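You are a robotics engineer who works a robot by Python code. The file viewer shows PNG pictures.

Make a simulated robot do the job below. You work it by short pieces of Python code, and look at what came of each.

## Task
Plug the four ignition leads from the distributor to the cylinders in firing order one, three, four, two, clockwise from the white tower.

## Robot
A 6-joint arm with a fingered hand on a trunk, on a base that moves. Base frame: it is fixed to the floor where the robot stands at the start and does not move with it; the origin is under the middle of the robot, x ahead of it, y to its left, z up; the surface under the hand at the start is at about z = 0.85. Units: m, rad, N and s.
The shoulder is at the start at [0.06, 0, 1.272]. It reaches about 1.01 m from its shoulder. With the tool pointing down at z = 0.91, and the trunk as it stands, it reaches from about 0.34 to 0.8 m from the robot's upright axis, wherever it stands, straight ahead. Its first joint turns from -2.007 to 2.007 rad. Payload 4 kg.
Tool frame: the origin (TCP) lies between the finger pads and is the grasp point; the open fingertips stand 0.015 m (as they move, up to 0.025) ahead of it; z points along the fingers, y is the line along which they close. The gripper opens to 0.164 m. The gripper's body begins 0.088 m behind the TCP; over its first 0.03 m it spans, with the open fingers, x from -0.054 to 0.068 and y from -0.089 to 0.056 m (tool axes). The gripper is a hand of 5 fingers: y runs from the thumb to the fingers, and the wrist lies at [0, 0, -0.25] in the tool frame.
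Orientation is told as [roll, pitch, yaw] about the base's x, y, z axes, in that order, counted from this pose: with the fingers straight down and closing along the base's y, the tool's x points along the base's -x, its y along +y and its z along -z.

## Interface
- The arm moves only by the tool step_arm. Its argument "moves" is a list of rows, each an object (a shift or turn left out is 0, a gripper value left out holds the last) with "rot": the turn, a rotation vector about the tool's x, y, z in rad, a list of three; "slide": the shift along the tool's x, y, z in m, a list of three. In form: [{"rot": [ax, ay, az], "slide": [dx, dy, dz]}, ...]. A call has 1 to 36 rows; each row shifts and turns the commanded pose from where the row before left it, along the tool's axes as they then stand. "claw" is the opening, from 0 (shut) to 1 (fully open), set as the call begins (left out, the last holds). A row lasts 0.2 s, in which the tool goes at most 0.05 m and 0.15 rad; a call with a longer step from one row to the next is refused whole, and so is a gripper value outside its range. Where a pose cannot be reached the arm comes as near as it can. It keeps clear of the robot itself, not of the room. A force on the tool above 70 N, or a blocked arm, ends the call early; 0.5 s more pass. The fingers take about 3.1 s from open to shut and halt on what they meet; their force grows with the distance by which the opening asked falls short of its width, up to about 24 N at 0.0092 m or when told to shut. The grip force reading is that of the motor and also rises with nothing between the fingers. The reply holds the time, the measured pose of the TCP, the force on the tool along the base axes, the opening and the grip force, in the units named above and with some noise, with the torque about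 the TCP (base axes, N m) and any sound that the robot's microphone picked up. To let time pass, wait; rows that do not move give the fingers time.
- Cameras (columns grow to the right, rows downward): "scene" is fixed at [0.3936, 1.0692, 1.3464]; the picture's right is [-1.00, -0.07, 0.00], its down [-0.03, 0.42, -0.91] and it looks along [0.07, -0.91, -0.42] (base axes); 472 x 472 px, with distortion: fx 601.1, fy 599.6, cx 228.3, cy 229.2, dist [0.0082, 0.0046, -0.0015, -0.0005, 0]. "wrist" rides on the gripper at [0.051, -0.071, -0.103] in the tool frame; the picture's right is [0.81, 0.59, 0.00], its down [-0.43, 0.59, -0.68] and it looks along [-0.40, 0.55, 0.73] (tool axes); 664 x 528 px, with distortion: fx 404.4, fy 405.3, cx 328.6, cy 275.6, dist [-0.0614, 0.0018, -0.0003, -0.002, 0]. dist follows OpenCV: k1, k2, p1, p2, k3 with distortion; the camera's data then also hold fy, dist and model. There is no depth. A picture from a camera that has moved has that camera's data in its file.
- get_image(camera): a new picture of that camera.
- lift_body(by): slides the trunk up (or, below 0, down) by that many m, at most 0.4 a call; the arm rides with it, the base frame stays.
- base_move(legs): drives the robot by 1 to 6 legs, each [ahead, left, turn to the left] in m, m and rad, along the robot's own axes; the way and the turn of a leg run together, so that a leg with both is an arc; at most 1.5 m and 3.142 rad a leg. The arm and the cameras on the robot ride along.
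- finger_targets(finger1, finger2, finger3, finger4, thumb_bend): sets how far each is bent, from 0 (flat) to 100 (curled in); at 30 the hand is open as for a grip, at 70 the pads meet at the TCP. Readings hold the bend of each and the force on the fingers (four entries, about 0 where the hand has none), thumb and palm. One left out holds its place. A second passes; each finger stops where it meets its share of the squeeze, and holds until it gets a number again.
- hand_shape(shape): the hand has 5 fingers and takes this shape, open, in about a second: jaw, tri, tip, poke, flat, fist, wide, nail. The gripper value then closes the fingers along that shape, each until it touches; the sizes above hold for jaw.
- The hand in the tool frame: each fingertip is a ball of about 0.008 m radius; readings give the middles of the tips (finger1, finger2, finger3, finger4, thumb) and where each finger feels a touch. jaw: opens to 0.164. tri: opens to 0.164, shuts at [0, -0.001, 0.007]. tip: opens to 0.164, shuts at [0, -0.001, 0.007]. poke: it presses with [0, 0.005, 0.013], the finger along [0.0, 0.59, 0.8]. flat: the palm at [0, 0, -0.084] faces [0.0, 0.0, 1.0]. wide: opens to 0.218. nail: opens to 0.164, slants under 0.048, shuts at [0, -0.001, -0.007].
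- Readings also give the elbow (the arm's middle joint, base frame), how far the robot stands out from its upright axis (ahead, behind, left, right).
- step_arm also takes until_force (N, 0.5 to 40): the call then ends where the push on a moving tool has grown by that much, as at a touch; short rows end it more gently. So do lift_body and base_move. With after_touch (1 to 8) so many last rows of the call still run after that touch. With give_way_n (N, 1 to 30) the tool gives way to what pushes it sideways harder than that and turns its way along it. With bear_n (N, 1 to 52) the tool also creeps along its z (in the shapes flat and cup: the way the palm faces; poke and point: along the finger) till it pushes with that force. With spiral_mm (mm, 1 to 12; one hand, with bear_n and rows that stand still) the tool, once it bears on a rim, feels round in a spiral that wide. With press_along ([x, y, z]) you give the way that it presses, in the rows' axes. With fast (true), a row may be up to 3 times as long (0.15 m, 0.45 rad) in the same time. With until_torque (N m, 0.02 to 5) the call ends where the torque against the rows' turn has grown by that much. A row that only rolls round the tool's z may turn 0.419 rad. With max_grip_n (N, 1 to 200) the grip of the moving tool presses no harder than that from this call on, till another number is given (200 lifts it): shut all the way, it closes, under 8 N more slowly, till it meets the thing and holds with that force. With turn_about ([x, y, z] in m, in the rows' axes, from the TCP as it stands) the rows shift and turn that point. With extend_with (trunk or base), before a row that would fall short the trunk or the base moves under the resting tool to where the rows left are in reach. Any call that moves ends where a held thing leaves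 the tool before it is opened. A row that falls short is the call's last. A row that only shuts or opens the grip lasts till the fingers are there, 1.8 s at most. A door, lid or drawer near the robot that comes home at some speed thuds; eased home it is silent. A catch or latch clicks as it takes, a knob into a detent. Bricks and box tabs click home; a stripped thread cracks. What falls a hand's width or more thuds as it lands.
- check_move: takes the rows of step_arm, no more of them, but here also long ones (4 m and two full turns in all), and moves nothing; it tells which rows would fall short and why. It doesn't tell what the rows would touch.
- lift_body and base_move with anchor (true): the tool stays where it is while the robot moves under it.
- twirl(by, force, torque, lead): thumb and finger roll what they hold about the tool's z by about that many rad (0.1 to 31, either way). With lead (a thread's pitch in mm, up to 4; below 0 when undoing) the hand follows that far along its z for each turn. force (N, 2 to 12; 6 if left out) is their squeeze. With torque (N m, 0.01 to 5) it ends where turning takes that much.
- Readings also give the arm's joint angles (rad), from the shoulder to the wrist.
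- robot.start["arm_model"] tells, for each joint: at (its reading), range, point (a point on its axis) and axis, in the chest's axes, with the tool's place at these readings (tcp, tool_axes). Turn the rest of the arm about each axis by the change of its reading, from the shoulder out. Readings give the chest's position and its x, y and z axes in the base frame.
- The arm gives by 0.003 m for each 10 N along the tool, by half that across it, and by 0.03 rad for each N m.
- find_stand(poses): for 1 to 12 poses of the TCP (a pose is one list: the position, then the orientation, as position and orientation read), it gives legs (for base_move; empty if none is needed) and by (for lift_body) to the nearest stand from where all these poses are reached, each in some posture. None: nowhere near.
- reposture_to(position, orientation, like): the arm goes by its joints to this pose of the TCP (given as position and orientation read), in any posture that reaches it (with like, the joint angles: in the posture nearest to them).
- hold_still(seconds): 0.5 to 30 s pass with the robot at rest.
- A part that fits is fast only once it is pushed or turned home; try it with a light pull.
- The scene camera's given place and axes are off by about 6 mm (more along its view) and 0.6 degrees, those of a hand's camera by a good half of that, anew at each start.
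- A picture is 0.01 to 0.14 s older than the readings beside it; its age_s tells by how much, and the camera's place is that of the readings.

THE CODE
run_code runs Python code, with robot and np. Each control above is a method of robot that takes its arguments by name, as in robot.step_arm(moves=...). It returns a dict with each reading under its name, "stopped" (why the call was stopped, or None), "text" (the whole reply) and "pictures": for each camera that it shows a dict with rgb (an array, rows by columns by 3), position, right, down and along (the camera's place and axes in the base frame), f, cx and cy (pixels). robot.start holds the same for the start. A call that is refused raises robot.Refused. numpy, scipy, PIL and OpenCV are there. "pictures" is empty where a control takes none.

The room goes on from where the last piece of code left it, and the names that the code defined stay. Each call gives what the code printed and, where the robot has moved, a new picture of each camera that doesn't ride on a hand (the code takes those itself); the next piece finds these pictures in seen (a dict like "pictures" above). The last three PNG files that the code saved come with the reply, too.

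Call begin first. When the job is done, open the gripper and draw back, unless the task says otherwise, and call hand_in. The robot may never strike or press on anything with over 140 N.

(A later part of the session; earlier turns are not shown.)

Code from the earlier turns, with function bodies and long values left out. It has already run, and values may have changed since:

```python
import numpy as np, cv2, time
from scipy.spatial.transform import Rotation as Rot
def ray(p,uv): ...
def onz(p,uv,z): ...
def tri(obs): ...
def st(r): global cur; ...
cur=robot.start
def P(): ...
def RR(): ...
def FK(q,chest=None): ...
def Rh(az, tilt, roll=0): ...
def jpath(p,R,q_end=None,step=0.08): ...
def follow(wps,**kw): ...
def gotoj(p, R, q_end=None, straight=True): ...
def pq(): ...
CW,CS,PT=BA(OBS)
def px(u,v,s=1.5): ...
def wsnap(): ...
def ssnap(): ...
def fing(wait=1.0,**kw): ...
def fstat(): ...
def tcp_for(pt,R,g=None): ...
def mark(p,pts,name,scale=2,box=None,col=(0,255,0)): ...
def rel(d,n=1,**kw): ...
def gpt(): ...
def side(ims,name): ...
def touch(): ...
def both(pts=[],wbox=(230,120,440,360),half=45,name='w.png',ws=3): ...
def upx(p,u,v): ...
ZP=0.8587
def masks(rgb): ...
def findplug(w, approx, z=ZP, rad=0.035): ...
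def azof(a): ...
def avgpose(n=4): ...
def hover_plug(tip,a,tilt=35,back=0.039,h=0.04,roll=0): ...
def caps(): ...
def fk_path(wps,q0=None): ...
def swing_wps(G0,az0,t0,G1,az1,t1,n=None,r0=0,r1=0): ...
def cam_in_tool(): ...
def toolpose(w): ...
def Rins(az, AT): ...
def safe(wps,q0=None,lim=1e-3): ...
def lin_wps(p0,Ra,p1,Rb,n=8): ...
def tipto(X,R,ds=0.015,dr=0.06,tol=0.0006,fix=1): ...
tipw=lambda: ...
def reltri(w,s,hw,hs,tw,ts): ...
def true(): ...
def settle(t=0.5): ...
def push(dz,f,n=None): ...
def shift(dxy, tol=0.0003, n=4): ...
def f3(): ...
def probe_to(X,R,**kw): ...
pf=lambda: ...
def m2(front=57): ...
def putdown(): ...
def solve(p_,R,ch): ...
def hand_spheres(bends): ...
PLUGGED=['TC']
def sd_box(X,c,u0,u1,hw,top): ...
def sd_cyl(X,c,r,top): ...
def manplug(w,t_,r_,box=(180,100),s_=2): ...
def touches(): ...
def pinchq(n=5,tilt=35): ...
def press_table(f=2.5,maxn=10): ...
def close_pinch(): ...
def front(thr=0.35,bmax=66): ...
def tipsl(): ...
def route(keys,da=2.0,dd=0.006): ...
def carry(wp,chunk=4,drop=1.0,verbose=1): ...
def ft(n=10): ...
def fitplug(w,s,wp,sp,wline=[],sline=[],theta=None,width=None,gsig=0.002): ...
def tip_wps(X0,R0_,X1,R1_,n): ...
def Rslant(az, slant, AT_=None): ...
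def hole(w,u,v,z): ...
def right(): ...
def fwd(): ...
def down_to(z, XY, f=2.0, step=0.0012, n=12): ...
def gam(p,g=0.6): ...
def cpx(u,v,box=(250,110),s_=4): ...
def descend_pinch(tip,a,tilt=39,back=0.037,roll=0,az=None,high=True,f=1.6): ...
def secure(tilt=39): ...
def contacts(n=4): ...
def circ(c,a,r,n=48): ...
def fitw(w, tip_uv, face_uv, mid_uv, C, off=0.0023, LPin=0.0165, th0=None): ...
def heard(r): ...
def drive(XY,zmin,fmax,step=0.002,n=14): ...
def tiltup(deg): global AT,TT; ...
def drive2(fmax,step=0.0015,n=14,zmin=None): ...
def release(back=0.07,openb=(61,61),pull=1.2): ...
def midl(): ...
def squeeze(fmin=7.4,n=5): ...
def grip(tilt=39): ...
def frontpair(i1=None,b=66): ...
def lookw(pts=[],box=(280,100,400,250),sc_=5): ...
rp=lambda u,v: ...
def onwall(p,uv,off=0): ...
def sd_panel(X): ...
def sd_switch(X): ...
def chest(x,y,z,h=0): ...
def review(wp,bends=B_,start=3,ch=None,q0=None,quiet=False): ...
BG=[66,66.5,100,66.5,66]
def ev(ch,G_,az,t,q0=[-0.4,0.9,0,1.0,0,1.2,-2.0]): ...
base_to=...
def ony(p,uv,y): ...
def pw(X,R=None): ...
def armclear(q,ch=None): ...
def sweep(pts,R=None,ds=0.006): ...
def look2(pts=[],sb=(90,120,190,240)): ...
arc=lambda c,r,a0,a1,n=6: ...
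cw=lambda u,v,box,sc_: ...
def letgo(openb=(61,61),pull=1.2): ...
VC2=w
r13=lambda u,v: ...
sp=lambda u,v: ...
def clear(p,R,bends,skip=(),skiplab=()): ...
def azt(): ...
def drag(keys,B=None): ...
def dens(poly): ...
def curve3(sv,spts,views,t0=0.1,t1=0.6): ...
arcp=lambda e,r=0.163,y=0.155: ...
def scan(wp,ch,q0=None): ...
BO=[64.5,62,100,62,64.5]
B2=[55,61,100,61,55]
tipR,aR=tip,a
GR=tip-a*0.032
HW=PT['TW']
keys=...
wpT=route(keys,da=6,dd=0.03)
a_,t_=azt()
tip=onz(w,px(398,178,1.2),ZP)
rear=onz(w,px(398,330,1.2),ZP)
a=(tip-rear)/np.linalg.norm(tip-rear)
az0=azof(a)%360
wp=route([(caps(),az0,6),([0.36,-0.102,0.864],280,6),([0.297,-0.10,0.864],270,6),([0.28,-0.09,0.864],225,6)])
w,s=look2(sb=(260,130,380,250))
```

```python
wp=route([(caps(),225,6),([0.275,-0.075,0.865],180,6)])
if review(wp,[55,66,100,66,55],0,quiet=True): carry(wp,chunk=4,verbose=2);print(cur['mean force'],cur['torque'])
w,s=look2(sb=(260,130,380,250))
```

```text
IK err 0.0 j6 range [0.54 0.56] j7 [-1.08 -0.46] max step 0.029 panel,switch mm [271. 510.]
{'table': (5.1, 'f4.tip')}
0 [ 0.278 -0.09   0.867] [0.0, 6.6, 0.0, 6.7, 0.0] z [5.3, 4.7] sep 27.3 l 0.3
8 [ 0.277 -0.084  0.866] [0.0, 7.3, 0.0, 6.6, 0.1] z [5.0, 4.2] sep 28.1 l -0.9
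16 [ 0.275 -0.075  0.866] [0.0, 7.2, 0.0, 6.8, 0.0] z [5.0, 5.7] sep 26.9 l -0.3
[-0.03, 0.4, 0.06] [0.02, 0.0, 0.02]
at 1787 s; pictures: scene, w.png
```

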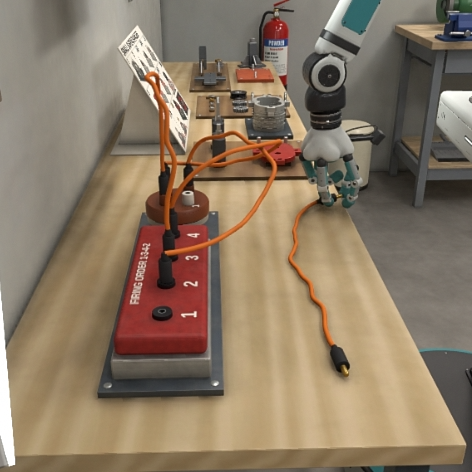

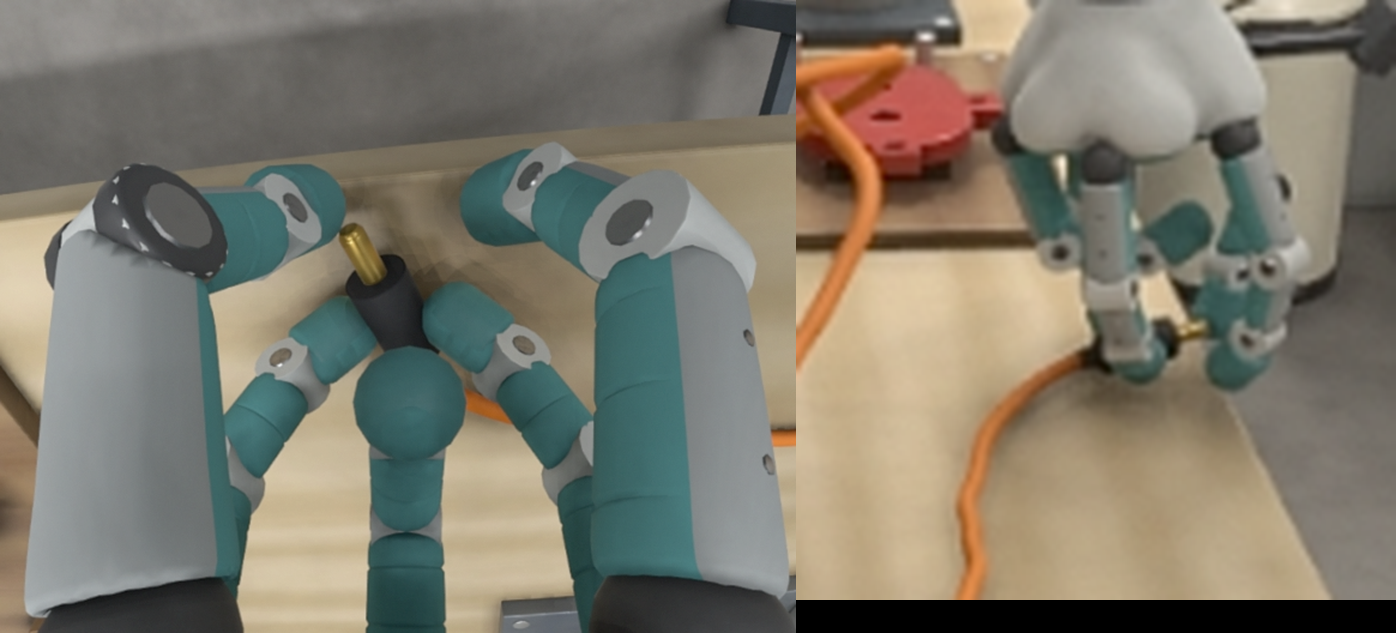

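```python
wp=route([(caps(),180,6),([0.285,-0.092,0.865],225,6),([0.31,-0.098,0.864],262,6)])
carry(wp,chunk=8,verbose=0)
rel([0,0,-0.006],4,until_force=1.5);settle();print(caps(),cur['mean force'])
fing(finger2=61,finger4=61,wait=0.5);true()
rel([0,0,0.05],4);settle()
wp=route([(caps(),262,6),([0.29,-0.06,1.12],262,0)],da=4,dd=0.02)
if review(wp,B2,0,quiet=True):
    follow(wp);settle()
    r=st(robot.lift_body(by=0.1));base_to(-0.15,0.22);settle();print(P(),cur['chest position']);pq()
    fing(finger1=35,thumb_bend=35,finger2=45,finger4=45,wait=0.5);true()
    VP=[]
    for G_,az,t in (([0.33,0.33,1.2],245,-42),([0.42,0.40,1.2],262,-42)):
        a_,t_=azt();wp=route([(caps(),a_,t_),(G_,az,t)],da=4,dd=0.02)
        if review(wp,[35,45,100,45,35],0,quiet=True): follow(wp,until_force=None) if False else follow(wp);settle();VP.append(wsnap())
    for i,v in enumerate(VP): mark(gam(v,0.8),[],None,1.5).rotate(180).save(f'w{i}.png')
```

```text
[ 0.3119 -0.1008  0.8593] [-0.31, 0.06, 0.81]
IK err 0.0 j6 range [0.67 1.14] j7 [-1.82 -1.75] max step 0.05 panel,switch mm [226. 496.]
{}
None [-0.1472, 0.2244, -0.001] 1816.5
[0.2759 0.3154 1.2283] [-0.1471, 0.2277, 1.2507]
q [-0.236, -0.133, 0.0, 2.121, 0.003, 1.159, -1.82]
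IK err 0.0 j6 range [0.93 1.12] j7 [-2.52 -1.83] max step 0.101 panel,switch mm [283. 348.]
{}
IK err 0.0 j6 range [0.94 1.06] j7 [-2.54 -2.49] max step 0.074 panel,switch mm [201. 246.]
{}
at 1824 s; pictures: scene, w0.png, w1.png
```

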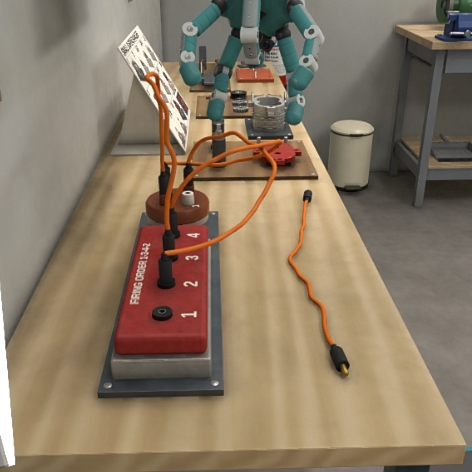

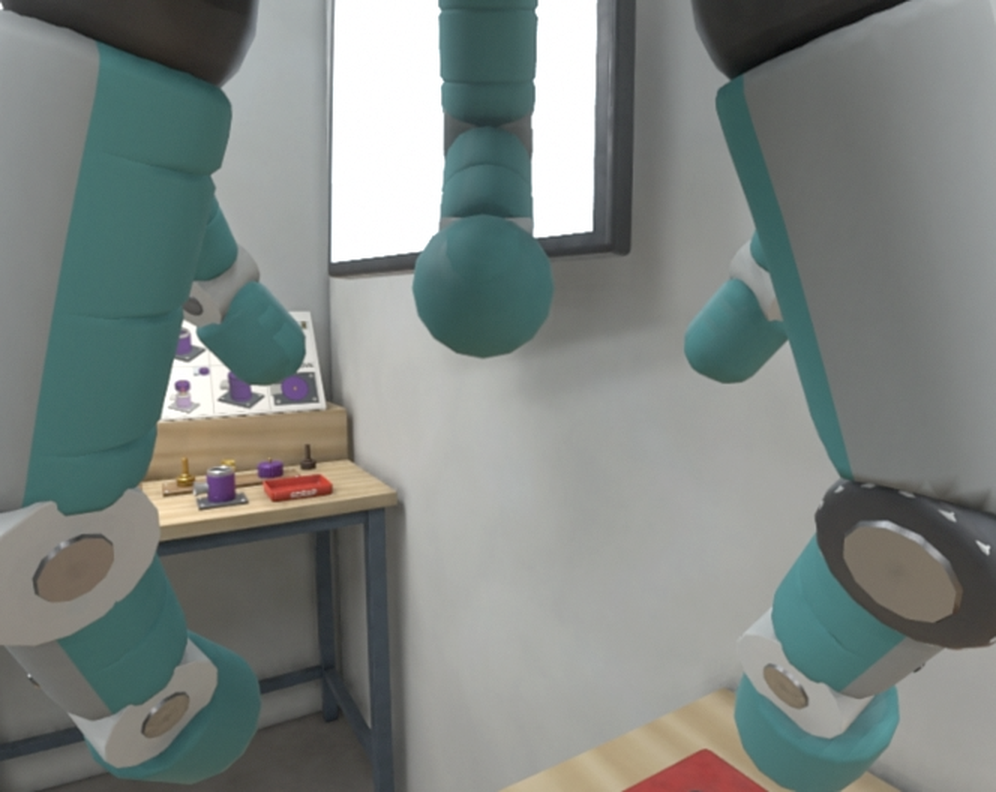

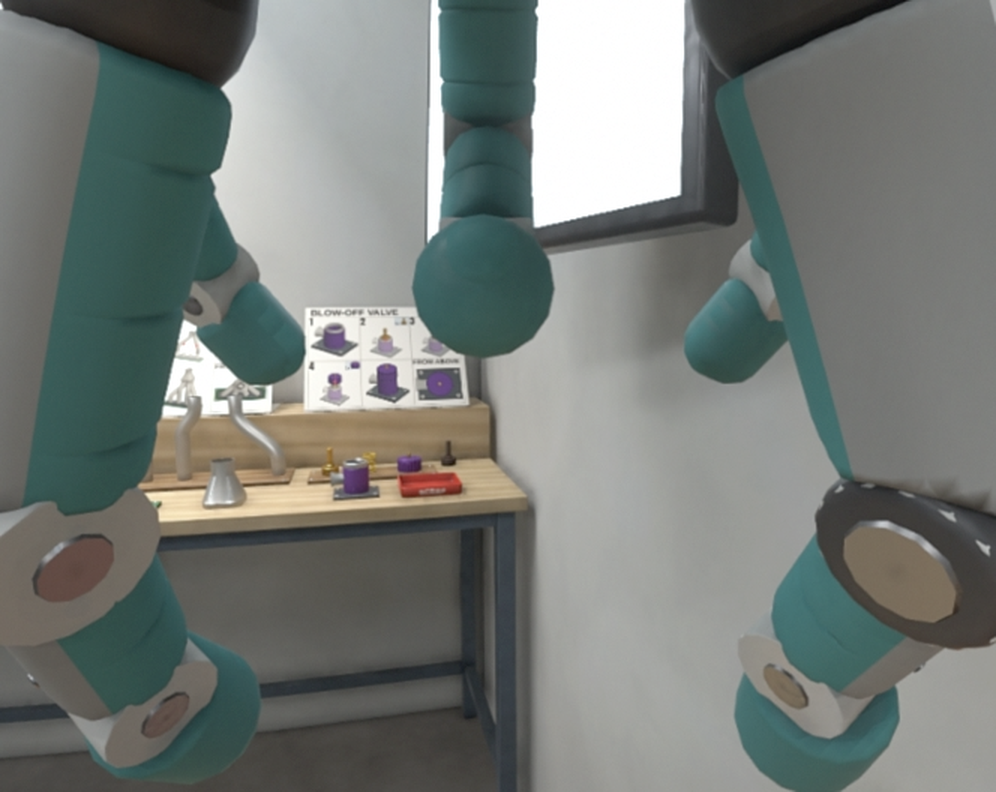

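```python
print('near back',tri([(VP[0],rp(629,253)),(VP[1],rp(736,222))]))
print('near front',tri([(VP[0],rp(608,252)),(VP[1],rp(699,220))]))
print('screen corner',tri([(VP[0],rp(593,232)),(VP[1],rp(681,194))]))
def onzz(p,uv,z): return onz(p,uv,z)
zz=tri([(VP[0],rp(608,252)),(VP[1],rp(699,220))])[0][2]
print('far front',onz(VP[0],rp(330,276),zz),VP[0]['position'])
print('far by scene/wrist',tri([(VP[0],rp(330,276)),(VC2,r13(290,80))]))
```

```text
near back (array([0.6344, 0.6823, 1.2858]), [array([-0.3,  1. ]), array([ 0.4, -1.3])])
near front (array([0.5952, 0.6614, 1.2826]), [array([-0.3,  1.2]), array([ 0.4, -1.5])])
screen corner (array([0.5865, 0.6727, 1.3019]), [array([-0.5,  1.5]), array([ 0.6, -2. ])])
far front [0.4142 1.0652 1.2826] [0.2696 0.1985 1.2155]
far by scene/wrist (array([0.4096, 1.0401, 1.2798]), [array([ 0.2, -0.4]), array([-0.1,  0.3])])
at 1824 s; pictures: none, as the robot has not moved
```

```python
_sdp1=sd_panel
def sd_panel2(X):
    X=np.atleast_2d(X);u=(X[:,0]-(0.588-0.48*(X[:,1]-0.66)))/1.11
    d=np.c_[-u,0.65-X[:,1],1.275-X[:,2]]
    return np.linalg.norm(np.maximum(d,0),axis=1)+np.minimum(d.max(1),0)
def sd_panel(X): return np.minimum(_sdp1(X),sd_panel2(X))
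s=ssnap();tB=onz(s,(346.5,374),ZP);bB=onz(s,(333.5,347),ZP);print(tB,bB,azof(tB-bB))
aB=(tB-bB)/np.linalg.norm(tB-bB);GB=tB-aB*0.04
H=PT['c1'].copy();H[2]=0.9266
def keys_c1(azf):
    return [(GB,azof(aB),39),(GB+[0.02,0.04,0.02],98,39),([0.40,0.545,0.925],85,39),([0.485,0.57,0.96],azf-5,39),([0.50,0.535,0.972],azf-3,0),([0.515,0.475,0.982],azf,-35),(H+[0,0,0.05],azf,-46),(H+[0,0,0.024],azf,-41)]
for azf in (75,85):
  wpc=route(keys_c1(azf),da=8,dd=0.03)
  for st_ in [(-0.147,0.228,1.35),(-0.15,0.38,1.25),(-0.15,0.38,1.35),(-0.17,0.45,1.3),(-0.13,0.35,1.4)]:
    o=scan(wpc,chest(*st_),[0,0.6,0,2.1,0.9,0.8,0]);print(azf,st_,'e',o[:,0].max().round(1),'j6',o[:,1].min().round(2),o[:,1].max().round(2),'j4',o[:,2].max().round(2),'j2',o[:,5].min().round(2),'j7',o[:,4].min().round(2),o[:,4].max().round(2),'pan',o[:,3].min().round())
review(wpc,BG,3,ch=chest(-0.15,0.38,1.3),q0=[0,0.6,0,2.1,0.9,0.8,0])
```

```text
[0.2896 0.4679 0.8587] [0.3009 0.414  0.8587] 101.84304357001557
75 (-0.147, 0.228, 1.35) e 42.6 j6 0.44 1.41 j4 1.88 j2 1.02 j7 -0.41 1.91 pan 54.0
75 (-0.15, 0.38, 1.25) e 16.8 j6 0.61 1.41 j4 2.03 j2 0.74 j7 -0.28 1.8 pan 45.0
75 (-0.15, 0.38, 1.35) e 9.6 j6 0.5 1.41 j4 1.88 j2 0.95 j7 -0.42 1.83 pan 45.0
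75 (-0.17, 0.45, 1.3) e 5.3 j6 0.62 1.41 j4 1.85 j2 0.86 j7 -0.3 1.74 pan 45.0
75 (-0.13, 0.35, 1.4) e 8.8 j6 0.42 1.41 j4 1.84 j2 1.04 j7 -0.54 1.88 pan 45.0
85 (-0.147, 0.228, 1.35) e 26.4 j6 0.56 1.41 j4 1.88 j2 1.04 j7 -0.41 1.81 pan 56.0
85 (-0.15, 0.38, 1.25) e 0.0 j6 0.71 1.4 j4 2.03 j2 0.76 j7 -0.28 1.72 pan 56.0
85 (-0.15, 0.38, 1.35) e 0.0 j6 0.6 1.34 j4 1.88 j2 0.97 j7 -0.42 1.77 pan 56.0
85 (-0.17, 0.45, 1.3) e 0.0 j6 0.71 1.3 j4 1.85 j2 0.89 j7 -0.3 1.7 pan 56.0
85 (-0.13, 0.35, 1.4) e 0.0 j6 0.51 1.34 j4 1.84 j2 1.06 j7 -0.54 1.83 pan 56.0
[[ 0.2   0.99  1.95  1.    0.77 -0.36]
 [ 0.05  0.92  1.93  1.18  0.75 -0.18]
 [-0.04  0.9   1.79  1.19  0.73  0.09]
 [-0.14  0.87  1.61  0.68  0.65  0.7 ]
 [-0.29  0.93  1.4  -0.15  0.86  1.46]
 [-0.38  1.12  1.16 -0.57  1.23  1.71]]
IK err 0.0 j6 range [0.65 1.37] j7 [-0.36  1.75] max step 0.252 panel,switch mm [ 56. 189.]
{'cover': (5.9, 'f1.tip'), 'c1': (2.8, 'f1.tip')}
at 1824 s; pictures: none, as the robot has not moved
```

```python
fing(finger1=57,thumb_bend=57,finger2=61,finger4=61,wait=0.8);true();B2=[57,61,100,61,57]
a_,t_=azt();wp=route([(caps(),a_,t_),([0.36,0.41,1.17],255,0),([0.33,0.43,1.13],170,3)],da=4,dd=0.02)
if review(wp,B2,0,quiet=True):
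    follow(wp);settle()
    base_to(-0.155,0.38,anchor=True);r=st(robot.lift_body(by=0.07,anchor=True));settle();print(cur['chest position'],P());pq()
    wp=route([(caps(),170,3),(GB+[0.01,0.01,0.15],103,18),(GB+[0,0,0.04],102,39)],da=4,dd=0.015)
    if review(wp,B2,0): follow(wp);settle()
w=wsnap();s=ssnap();side([mark(w,[],None,2,(180,100,490,400)),mark(gam(s,0.8),[],None,2.2,(200,130,440,400))],'w.png')
```

```text
IK err 0.0 j6 range [0.95 1.06] j7 [-2.46 -0.03] max step 0.098 panel,switch mm [217. 251.]
{}
None [-0.1573, 0.3848, -0.007] 1837.4
[-0.1544, 0.3856, 1.3223] [0.327  0.4314 1.138 ]
q [-0.108, 0.262, 0.0, 2.119, 0.021, 0.81, -0.368]
[[-0.1   0.29  2.1   0.03  0.82 -0.31]
 [-0.08  0.38  2.09  0.12  0.79 -0.06]
 [-0.03  0.46  2.11  0.27  0.73  0.11]
 [ 0.03  0.53  2.15  0.5   0.62  0.18]
 [ 0.15  0.75  2.08  0.8   0.67 -0.15]]
IK err 0.0 j6 range [0.6  0.82] j7 [-0.35  0.18] max step 0.095 panel,switch mm [315. 328.]
{}
at 1846 s; pictures: scene, w.png
```

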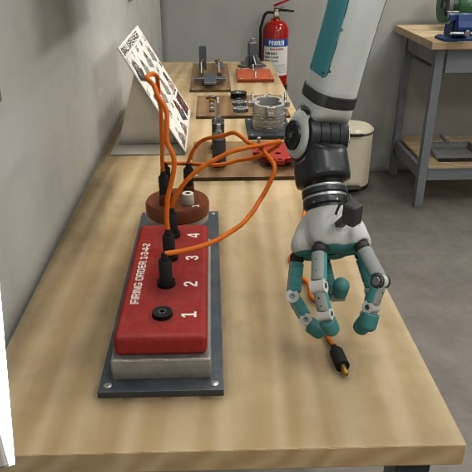

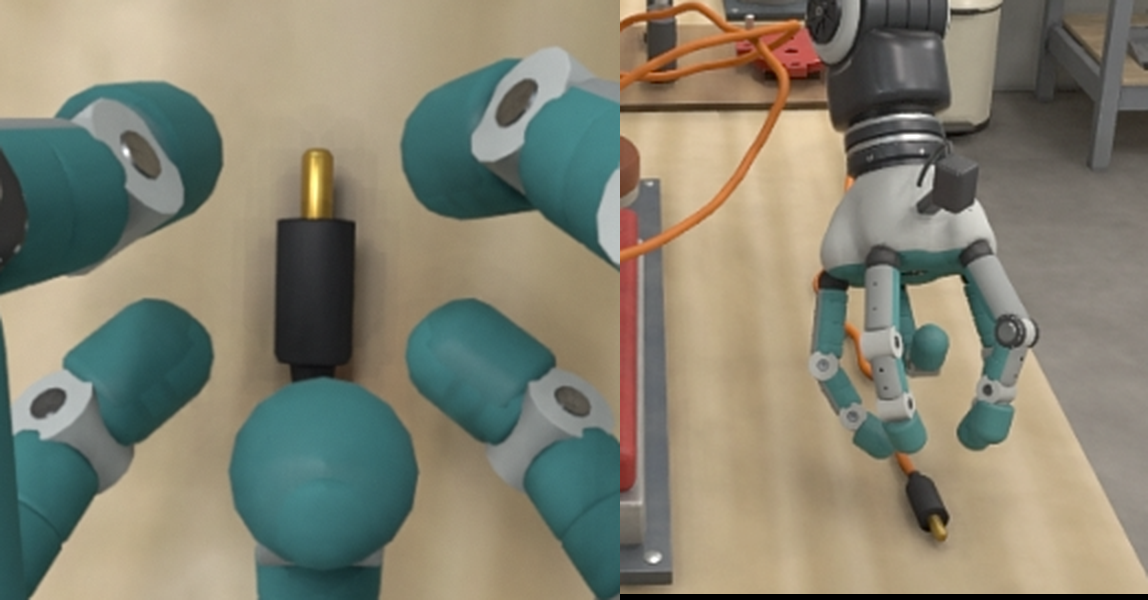

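```python
tip,a=manplug(w,(318,149),(313,363))
descend_pinch(tip,a,back=0.039,high=True)
ff=cur['finger forces'];print(ff)
i0=mark(wsnap(),[],None,2.5,(230,120,440,360))
if min(ff[1],ff[3])>1.3:
    i1=grip();side([i0,i1],'w.png')
else: i0.save('w.png')
```

```text
[0.2903 0.4679 0.8587] 100.53270808773273 len 0.04824370554169398
xy err [-0.9  1.1]
xy err [ 1.  -2.3]
press [0.2983 0.4299 0.8585] [0.0, 2.1, 0.1, 2.3, 0.1, 0.0] [0.2, 0.04, 3.17]
[0.0, 2.1, 0.1, 2.3, 0.1, 0.0]
bend [56.0, 67.0, 100.0, 68.0, 56.0] ff [0.0, 5.6, 0.0, 5.2, 0.0, 0.1] tips(s,l,z)mm [[29.5, 21.5, 7.1], [-3.9, 15.3, 5.5], [21.5, 0.9, -46.8], [-3.9, -13.0, 5.5], [31.0, -21.9, 7.5]]
['finger2'] 68.0 67.0 6.1 6.2 [[-3.2, 12.4, 5.2], [-3.9, -14.2, 6.0]]
['finger4'] 68.0 67.0 7.0 7.0 [[-2.3, 13.4, 5.3], [-2.4, -14.5, 5.5]]
['finger4'] 67.0 68.0 7.2 7.0 [[-1.7, 14.2, 5.5], [-3.6, -13.2, 5.7]]
['finger2'] 67.0 68.0 7.3 7.2 [[-1.7, 14.2, 5.5], [-2.1, -13.8, 5.1]]
['finger2', 'finger4'] 68.0 68.0 8.4 8.3 [[-1.7, 13.5, 4.6], [-1.5, -13.3, 4.9]]
contact down f2,f4, sep, z2,z4 (mm) [ 4.8  5.  16.1  5.   4.8] [0.0, 8.3, 0.1, 8.3, 0.1, 0.1]
at 1871 s; pictures: scene, w.png
```

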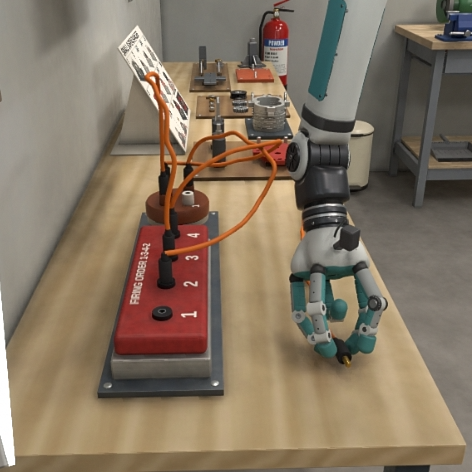

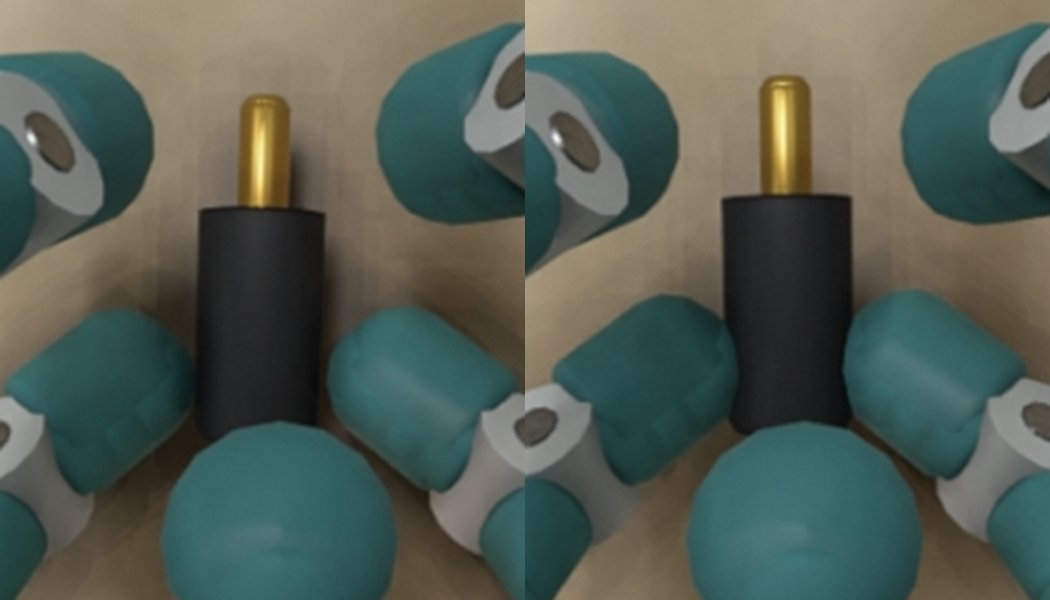

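```python
frontpair(i1)
a_,t_=azt()
wp=route([(caps(),a_,t_),([0.315,0.53,0.885],95,39),([0.39,0.56,0.925],84,39),([0.475,0.56,0.96],76,39)])
if review(wp,BG,quiet=True): ok=carry(wp,verbose=2)
print(cur['mean force'],cur['torque'])
w=wsnap();s=ssnap()
side([mark(gam(w,0.8),[],None,2.5,(230,120,440,360)),mark(gam(s,0.8),[],None,2.0,(110,110,410,440))],'w.png')
```

```text
bend [65.0, 67.0, 100.0, 68.0, 65.0] ff [1.9, 8.7, 0.0, 8.0, 2.3, 0.2] tips(s,l,z)mm [[13.5, 10.4, 6.1], [-3.2, 14.6, 6.0], [21.5, 0.9, -46.8], [-3.1, -13.2, 4.9], [13.0, -9.0, 4.7]]
bend [66.0, 67.0, 100.0, 68.0, 66.0] ff [0.6, 8.4, 0.0, 7.1, 2.0, 0.0] tips(s,l,z)mm [[13.6, 10.1, 5.6], [-2.9, 14.2, 6.4], [21.5, 0.9, -46.8], [-3.1, -13.2, 4.9], [12.5, -9.5, 5.7]]
F [-0.34    0.0633 -0.3333] T [ 0.0067 -0.0133 -0.0067] sdT [0.0047 0.0125 0.017 ]
contacts s,l,z [[10.1, 5.1, 10.8], [-2.4, 8.9, 6.3], [nan, nan, nan], [-3.4, -7.7, 5.0], [9.1, -4.3, 8.7]]
IK err 0.0 j6 range [0.69 0.76] j7 [-0.4   0.16] max step 0.019 panel,switch mm [206. 237.]
{'table': (14.0, 'f4.tip')}
0 [0.303 0.455 0.876] [0.7, 8.3, 0.1, 7.2, 1.8] z [6.3, 5.2] sep 27.4 l 0.5
8 [0.311 0.499 0.885] [0.8, 8.3, 0.0, 7.2, 1.9] z [5.8, 5.0] sep 27.4 l 0.5
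16 [0.33  0.536 0.895] [0.7, 8.2, 0.0, 7.2, 1.8] z [5.8, 5.9] sep 27.4 l 0.5
24 [0.37  0.55  0.914] [0.7, 8.1, 0.0, 7.2, 1.9] z [6.3, 4.9] sep 27.4 l 0.5
32 [0.407 0.559 0.935] [0.9, 8.2, 0.1, 7.1, 2.0] z [6.2, 4.8] sep 27.4 l 0.5
40 [0.449 0.56  0.952] [0.7, 8.2, 0.0, 7.1, 2.3] z [6.1, 5.2] sep 27.4 l 0.5
48 [0.476 0.558 0.964] [0.6, 8.2, 0.1, 6.9, 2.3] z [6.1, 5.6] sep 27.4 l 0.5
[0.13, -0.38, -0.93] [0.02, -0.04, -0.01]
at 1900 s; pictures: scene, w.png
```

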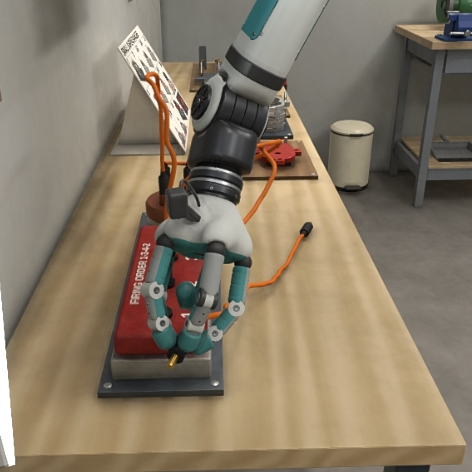

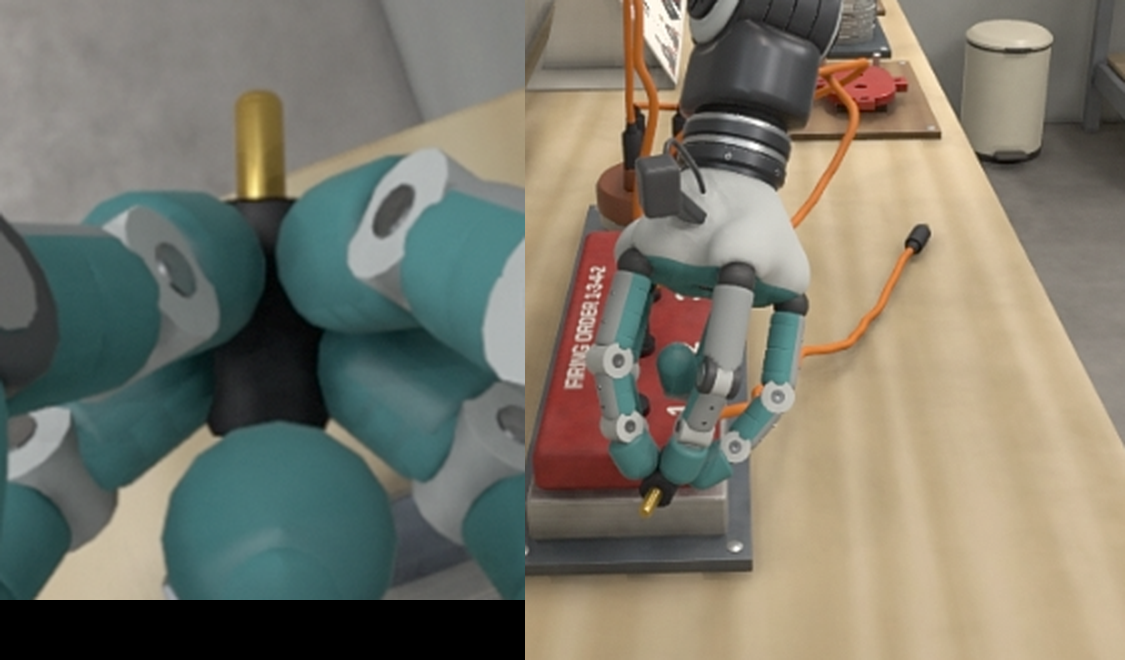

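```python
a_,t_=azt()
wp=route([(caps(),a_,t_),([0.492,0.525,0.972],78,0),([0.505,0.475,0.98],82,-32)])
if review(wp,BG,quiet=True): ok=carry(wp,verbose=1)
print(cur['mean force'],cur['torque'])
w=wsnap();s=ssnap()
side([mark(gam(w,0.8),[],None,2.5,(230,120,440,360)),mark(gam(s,0.8),[],None,2.0,(80,110,410,440))],'w.png')
```

```text
IK err 0.0 j6 range [0.59 1.18] j7 [0.23 1.73] max step 0.071 panel,switch mm [ 60. 201.]
{}
0 [0.481 0.553 0.967] [0.6, 8.1, 0.0, 7.0, 2.0] z [5.7, 5.0] sep 26.9 l 0.2
4 [0.484 0.547 0.969] [0.9, 8.0, 0.1, 7.0, 2.1] z [5.6, 4.8] sep 26.9 l 0.2
8 [0.486 0.539 0.97 ] [0.7, 8.0, 0.0, 7.2, 1.9] z [5.4, 5.2] sep 26.9 l 0.2
12 [0.491 0.534 0.971] [0.7, 7.9, 0.0, 7.1, 2.2] z [6.0, 4.7] sep 26.9 l 0.2
16 [0.493 0.528 0.974] [1.0, 7.9, 0.0, 7.1, 2.1] z [6.3, 4.9] sep 26.9 l 0.2
20 [0.497 0.516 0.973] [0.9, 7.8, 0.0, 7.1, 2.1] z [5.8, 5.2] sep 26.9 l 0.2
24 [0.497 0.504 0.977] [0.9, 7.9, 0.0, 7.1, 2.1] z [6.2, 5.0] sep 26.9 l 0.2
28 [0.503 0.493 0.979] [2.4, 6.7, 0.0, 7.6, 1.0] z [4.4, 4.9] sep 27.6 l 0.6
32 [0.504 0.482 0.979] [3.3, 7.0, 0.0, 8.4, 1.1] z [5.1, 4.8] sep 27.6 l 0.6
36 [0.506 0.479 0.979] [3.5, 7.0, 0.0, 8.2, 1.1] z [5.2, 5.1] sep 27.6 l 0.6
[-0.04, -0.01, -0.52] [0.04, 0.01, 0.0]
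at 1916 s; pictures: scene, w.png
```

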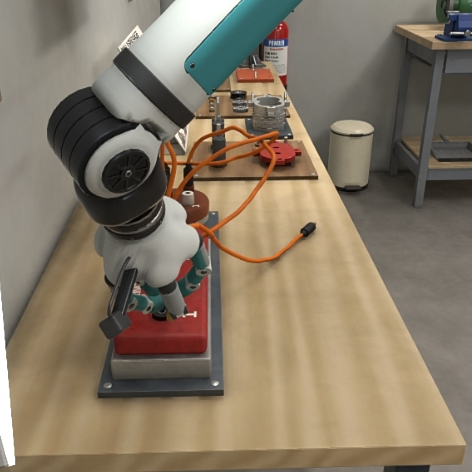

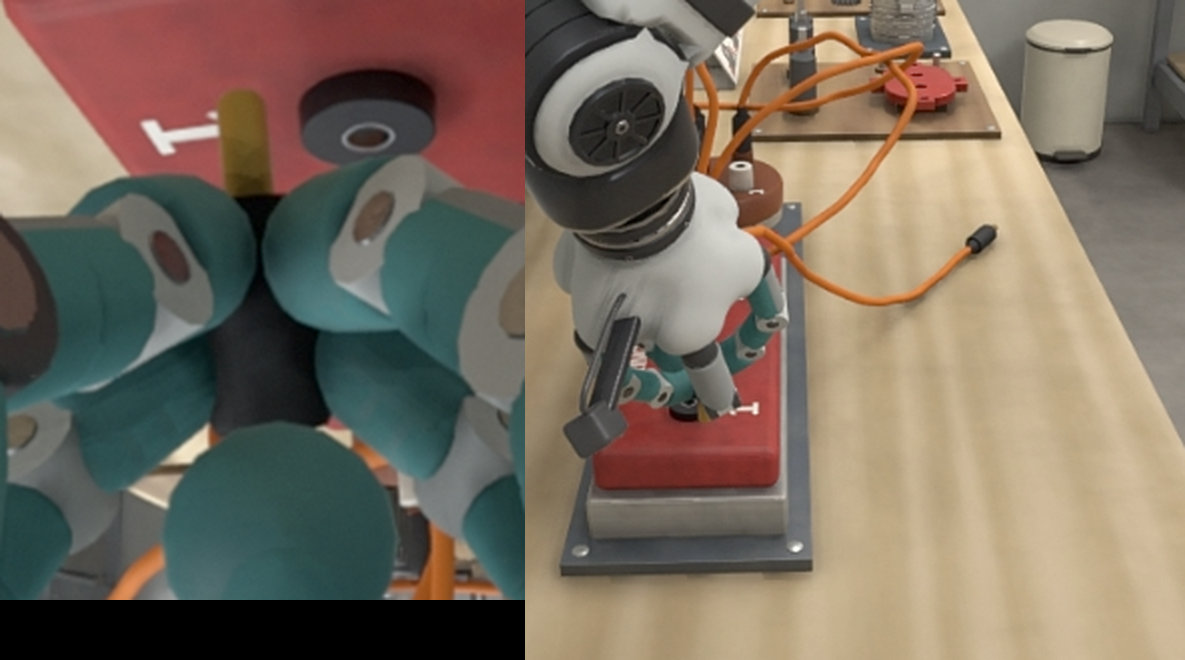

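```python
a_,t_=azt()
wp=route([(caps(),a_,t_),(H+[-0.003,0.006,0.051],88,-45)])
if review(wp,BG,quiet=True): ok=carry(wp,chunk=3,verbose=1)
print(cur['mean force'],cur['torque'])
w,s=both([H],wbox=(270,60,400,280),ws=3.27)
```

```text
IK err 0.0 j6 range [1.2  1.29] j7 [1.74 1.75] max step 0.031 panel,switch mm [ 59. 195.]
{}
0 [0.51  0.471 0.978] [3.4, 7.0, 0.0, 8.3, 1.1] z [4.9, 5.1] sep 27.6 l 0.6
3 [0.515 0.458 0.974] [3.2, 7.0, 0.1, 8.4, 1.2] z [5.2, 4.9] sep 27.6 l 0.6
6 [0.518 0.456 0.975] [3.3, 7.0, 0.1, 8.3, 1.1] z [5.0, 4.1] sep 27.6 l 0.6
[-0.05, 0.49, -0.72] [0.03, -0.01, 0.01]
at 1920 s; pictures: scene, w.png
```

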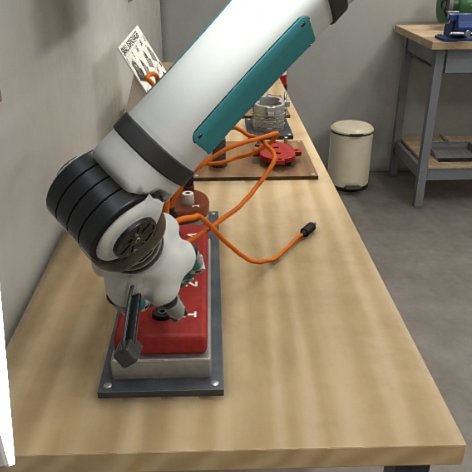

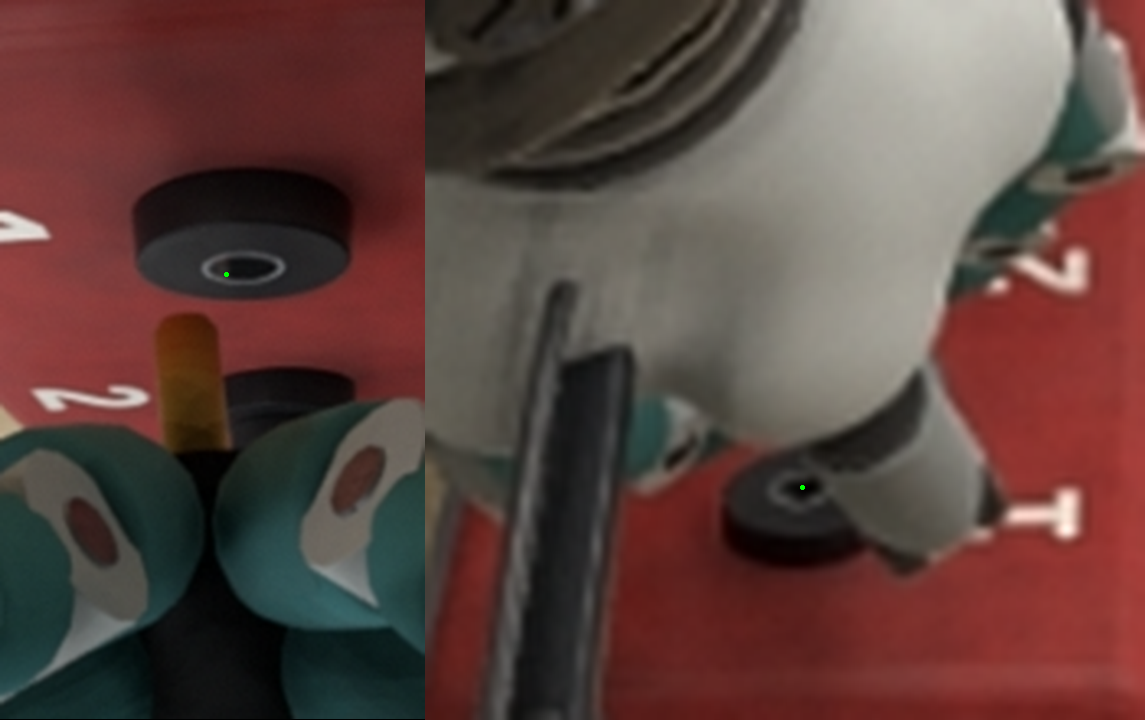

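```python
C=contacts();TT,AT=fitw(w,(185,313),(198,450),(218,700),C)
o_,d_=ray(w,upx(w,244,268));Hw=o_+d_*((H-o_)@d_);print('hole by wrist',np.round((Hw-H)*1000,1),right(),fwd())
R=Rins(88,AT);print(np.degrees(np.linalg.norm(Rot.from_matrix(R@RR().T).as_rotvec())))
H2=np.r_[Hw[:2],H[2]]+fwd()*0.0004
print(np.round((tipw()-H2)*1000,1))
wp=tip_wps(tipw(),RR(),H2+[0,0,0.005],R,6)
if review(wp,BG,0,quiet=True):
    carry(wp,verbose=1,chunk=3);shift(H2)
print(np.round((tipw()-H2)*1000,1),RR()@AT);pq()
w=lookw([H2,tipw()],box=(270,100,380,220),sc_=6)
```

```text
tip(s,l,z)mm [24.1 -2.  34.3] theta,phi [44.7 -4.6] pinch from tip 39.6 res [ 0.  -0.   0.3 -0.5  0.2 -0. ]
hole by wrist [ 2.1  0.3 -0.6] [ 0.9996 -0.0281  0.    ] [-0.0243 -0.9997  0.    ]
4.419820131991038
[-6.5  7.4  7.7]
IK err 0.0 j6 range [1.23 1.27] j7 [1.77 1.85] max step 0.016 panel,switch mm [ 88. 194.]
{'c1': (19.3, 'f5.tip')}
0 [0.518 0.451 0.973] [3.2, 6.9, 0.0, 8.4, 1.0] z [4.7, 4.8] sep 27.6 l 0.6
3 [0.52  0.448 0.972] [3.1, 6.9, 0.1, 8.5, 1.0] z [4.6, 4.9] sep 27.6 l 0.6
[-0.2  0.1  6.4] [-0.0018  0.0039 -1.    ]
q [-0.391, 1.203, 0.0, 1.164, -0.789, 1.229, 1.855]
at 1924 s; pictures: scene, w.png
```

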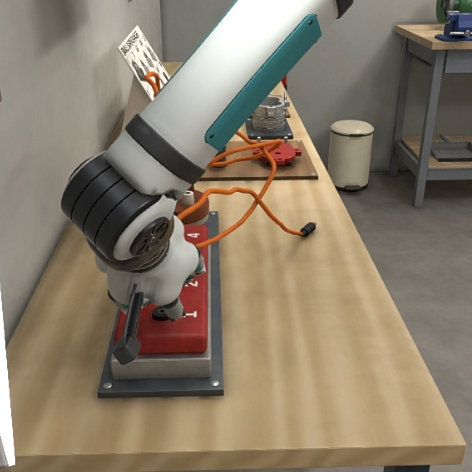

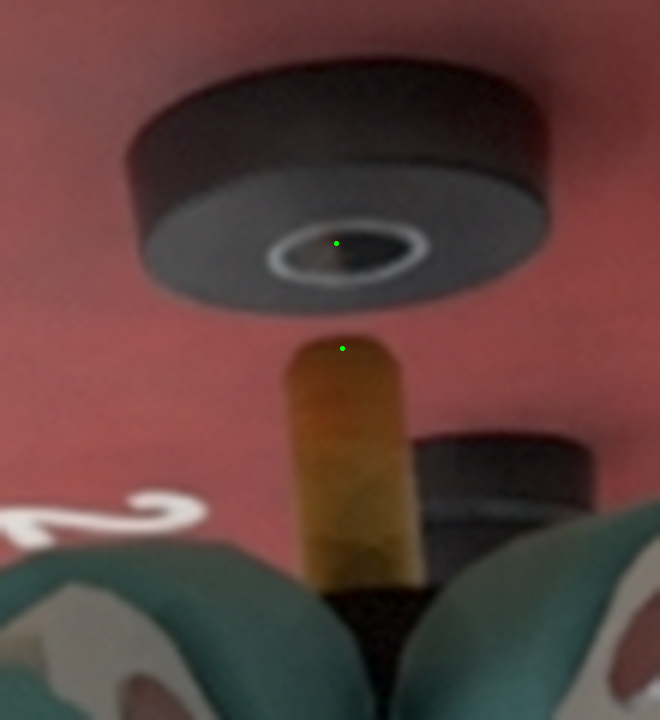

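```python
zh=0.9268
X0=H2+right()*0.0006+fwd()*0.0007
down_to(zh-0.005,X0,f=1.5)
w=lookw([],box=(270,100,380,240),sc_=5)
```

```text
depth -5.9 xy [-0.9  0.4] F [-0.23, 0.04, -0.17] [3.1, 7.0, 0.0, 8.4, 1.0] []
depth -5.0 xy [0.5 0.9] F [0.57, -0.01, -0.23] [3.1, 6.9, 0.1, 8.4, 1.0] []
depth -5.0 xy [0.5 0.8] F [-0.19, 0.18, -0.58] [3.1, 6.9, 0.0, 8.5, 1.0] []
depth -2.3 xy [-0.8  0.8] F [0.14, 0.0, -0.27] [3.1, 6.8, 0.1, 8.4, 1.1] []
depth -0.2 xy [-0.6 -1.6] F [0.03, 0.11, -0.44] [2.9, 6.9, 0.1, 8.4, 1.0] []
depth 1.6 xy [-1.8 -0.2] F [0.1, -0.3, -0.53] [3.1, 6.9, 0.0, 8.4, 1.0] []
depth 1.4 xy [ 0.6 -0. ] F [-1.16, 0.07, 1.03] [2.3, 7.4, 0.1, 8.9, 1.4] []
depth 3.6 xy [ 0.9 -0.2] F [-0.84, -0.08, 1.12] [2.4, 7.3, 0.1, 8.9, 1.2] []
depth 4.7 xy [ 1.2 -1.9] F [-0.85, 0.61, 0.24] [3.3, 7.2, 0.0, 8.8, 1.7] []
depth 4.8 xy [-0.8  0.6] F [-0.2, -0.31, 1.5] [2.3, 7.5, 0.0, 8.9, 0.8] []
depth 6.3 xy [0.4 0.7] F [-0.69, -0.11, 2.67] [2.0, 7.7, 0.1, 9.1, 1.4] []
at 1935 s; pictures: scene, w.png
```

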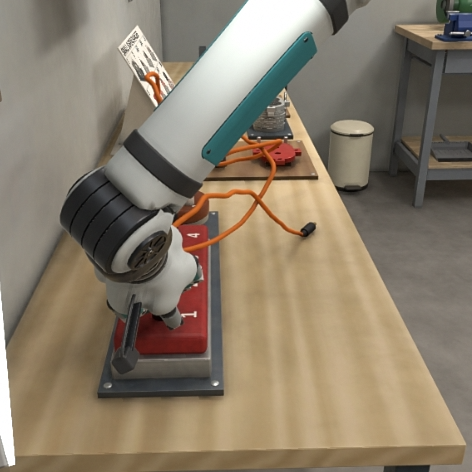

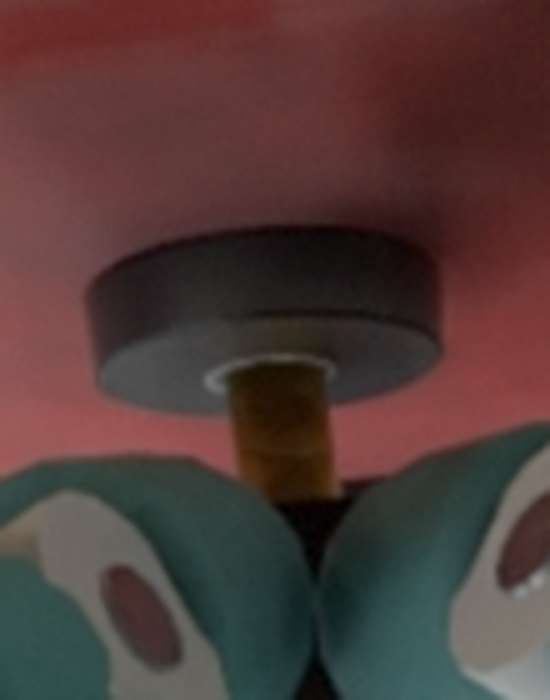

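```python
ok=drive2(7,step=0.002,n=5,zmin=zh-0.0095)
if not ok and zh-tipw()[2]>0.008 and np.linalg.norm(cur['mean force'][:2])<2:
    fing(finger1=64.5,thumb_bend=64.5,wait=0.5);true()
    tiltup(6)
    ok=drive2(19,step=0.002,n=14,zmin=zh-0.024)
print(ok)
w=lookw([],box=(260,100,420,280),sc_=4)
```

```text
depth 8.0 xy [0.5225 0.4448] F [-0.84, -0.12, 4.45] [2.2, 8.1, 0.0, 9.5, 1.3] []
depth 9.1 xy [0.5227 0.4444] F [0.19, 0.16, 2.34] [2.7, 7.9, 0.1, 9.3, 0.9] []
depth 11.7 xy [0.5222 0.4466] F [-0.4, -0.57, 4.78] [1.8, 8.1, 0.0, 9.7, 0.7] []
tilted [-0.85, -1.42, 2.42] [0.0, 8.1, 0.0, 8.8, 0.1, 0.0] [ 0.0004 -0.0024 -0.0001]
depth 12.9 xy [0.5209 0.4444] F [-1.02, -0.64, 6.44] [0.1, 9.0, 0.1, 10.2, 0.0] []
depth 12.3 xy [0.521  0.4442] F [-0.86, 0.48, 8.97] [0.1, 9.7, 0.0, 10.5, 0.1] []
depth 13.8 xy [0.5219 0.4445] F [0.03, 0.35, 9.37] [0.0, 9.9, 0.0, 10.5, 0.0] []
depth 14.9 xy [0.5219 0.4441] F [-0.74, 0.5, 12.04] [0.0, 10.3, 0.1, 11.0, 0.1] []
depth 16.6 xy [0.5221 0.4459] F [-0.84, 0.8, 13.75] [0.0, 10.7, 0.1, 11.7, 0.0] []
depth 19.3 xy [0.5223 0.4448] F [-0.45, 0.84, 10.08] [0.0, 9.4, 0.0, 9.9, 0.0] ['heard: snap']
True
at 1947 s; pictures: scene, w.png
```

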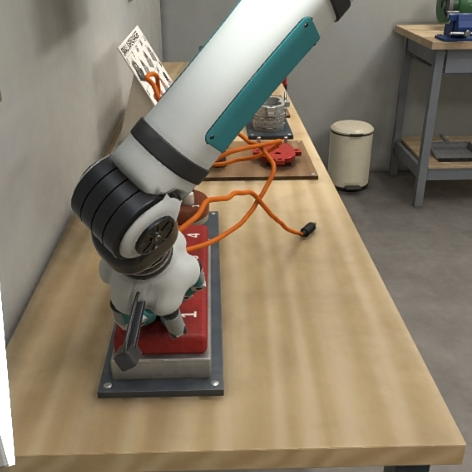

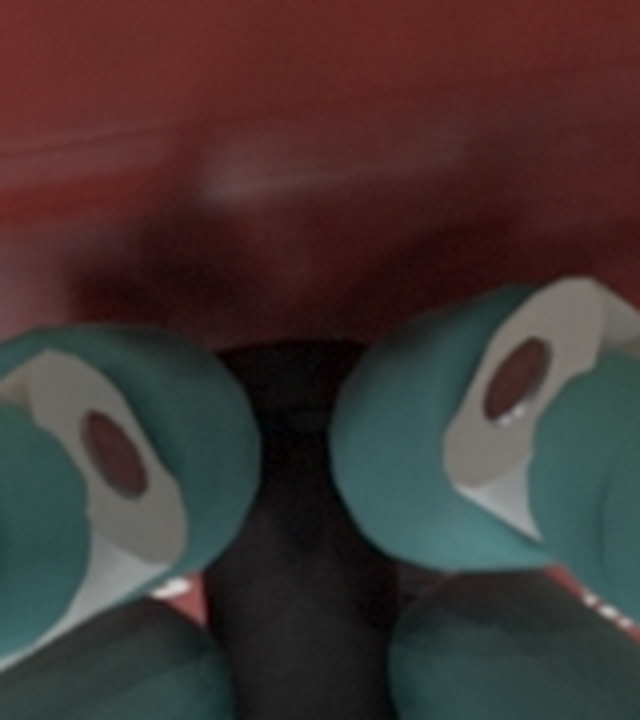

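```python
i1=letgo((62,62),1.5)
PLUGGED.append('c1')
r=rel(-fwd()*0.024+[0,0,0.006],4,until_force=5);print(r['stopped']);settle()
a_,t_=azt();print(a_,t_,caps())
wp=route([(caps(),a_,t_),([0.50,0.49,0.97],95,-40)])
wp2=route([([0.50,0.49,0.97],95,-40),([0.40,0.50,1.0],115,-30),([0.32,0.44,1.08],150,-5),([0.28,0.28,1.14],220,5),([0.30,0.15,1.14],255,15)],da=4,dd=0.015)
if review(wp+wp2,BO,0,quiet=True):
    r=follow(wp,until_force=5);follow(wp2);settle()
    fing(finger1=35,thumb_bend=35,finger2=50,finger4=50,wait=0.5);true()
w=wsnap();s=ssnap();i1.save('i1.png');VS=[w]
mark(gam(w,0.8),[],'w.png',1.5);mark(gam(s,0.8),[],'s.png',4,(120,100,360,340))
```

```text
pull [1.1, -0.37, -1.62] []
[0.1, 0.1, 0.1, 0.1, 0.1, 0.0] [0.29, -0.51, 0.49]
None
87.28530004658751 -39.296766348917046 [0.5172 0.4624 0.959 ]
IK err 0.0 j6 range [0.45 1.21] j7 [-2.08  1.74] max step 0.232 panel,switch mm [ 85. 207.]
{'plugc1': (10.5, 'f2.tip'), 'cover': (15.1, 'f1.tip'), 'c1': (24.7, 'f1.tip')}
at 1970 s; pictures: scene, i1.png, w.png, s.png
```

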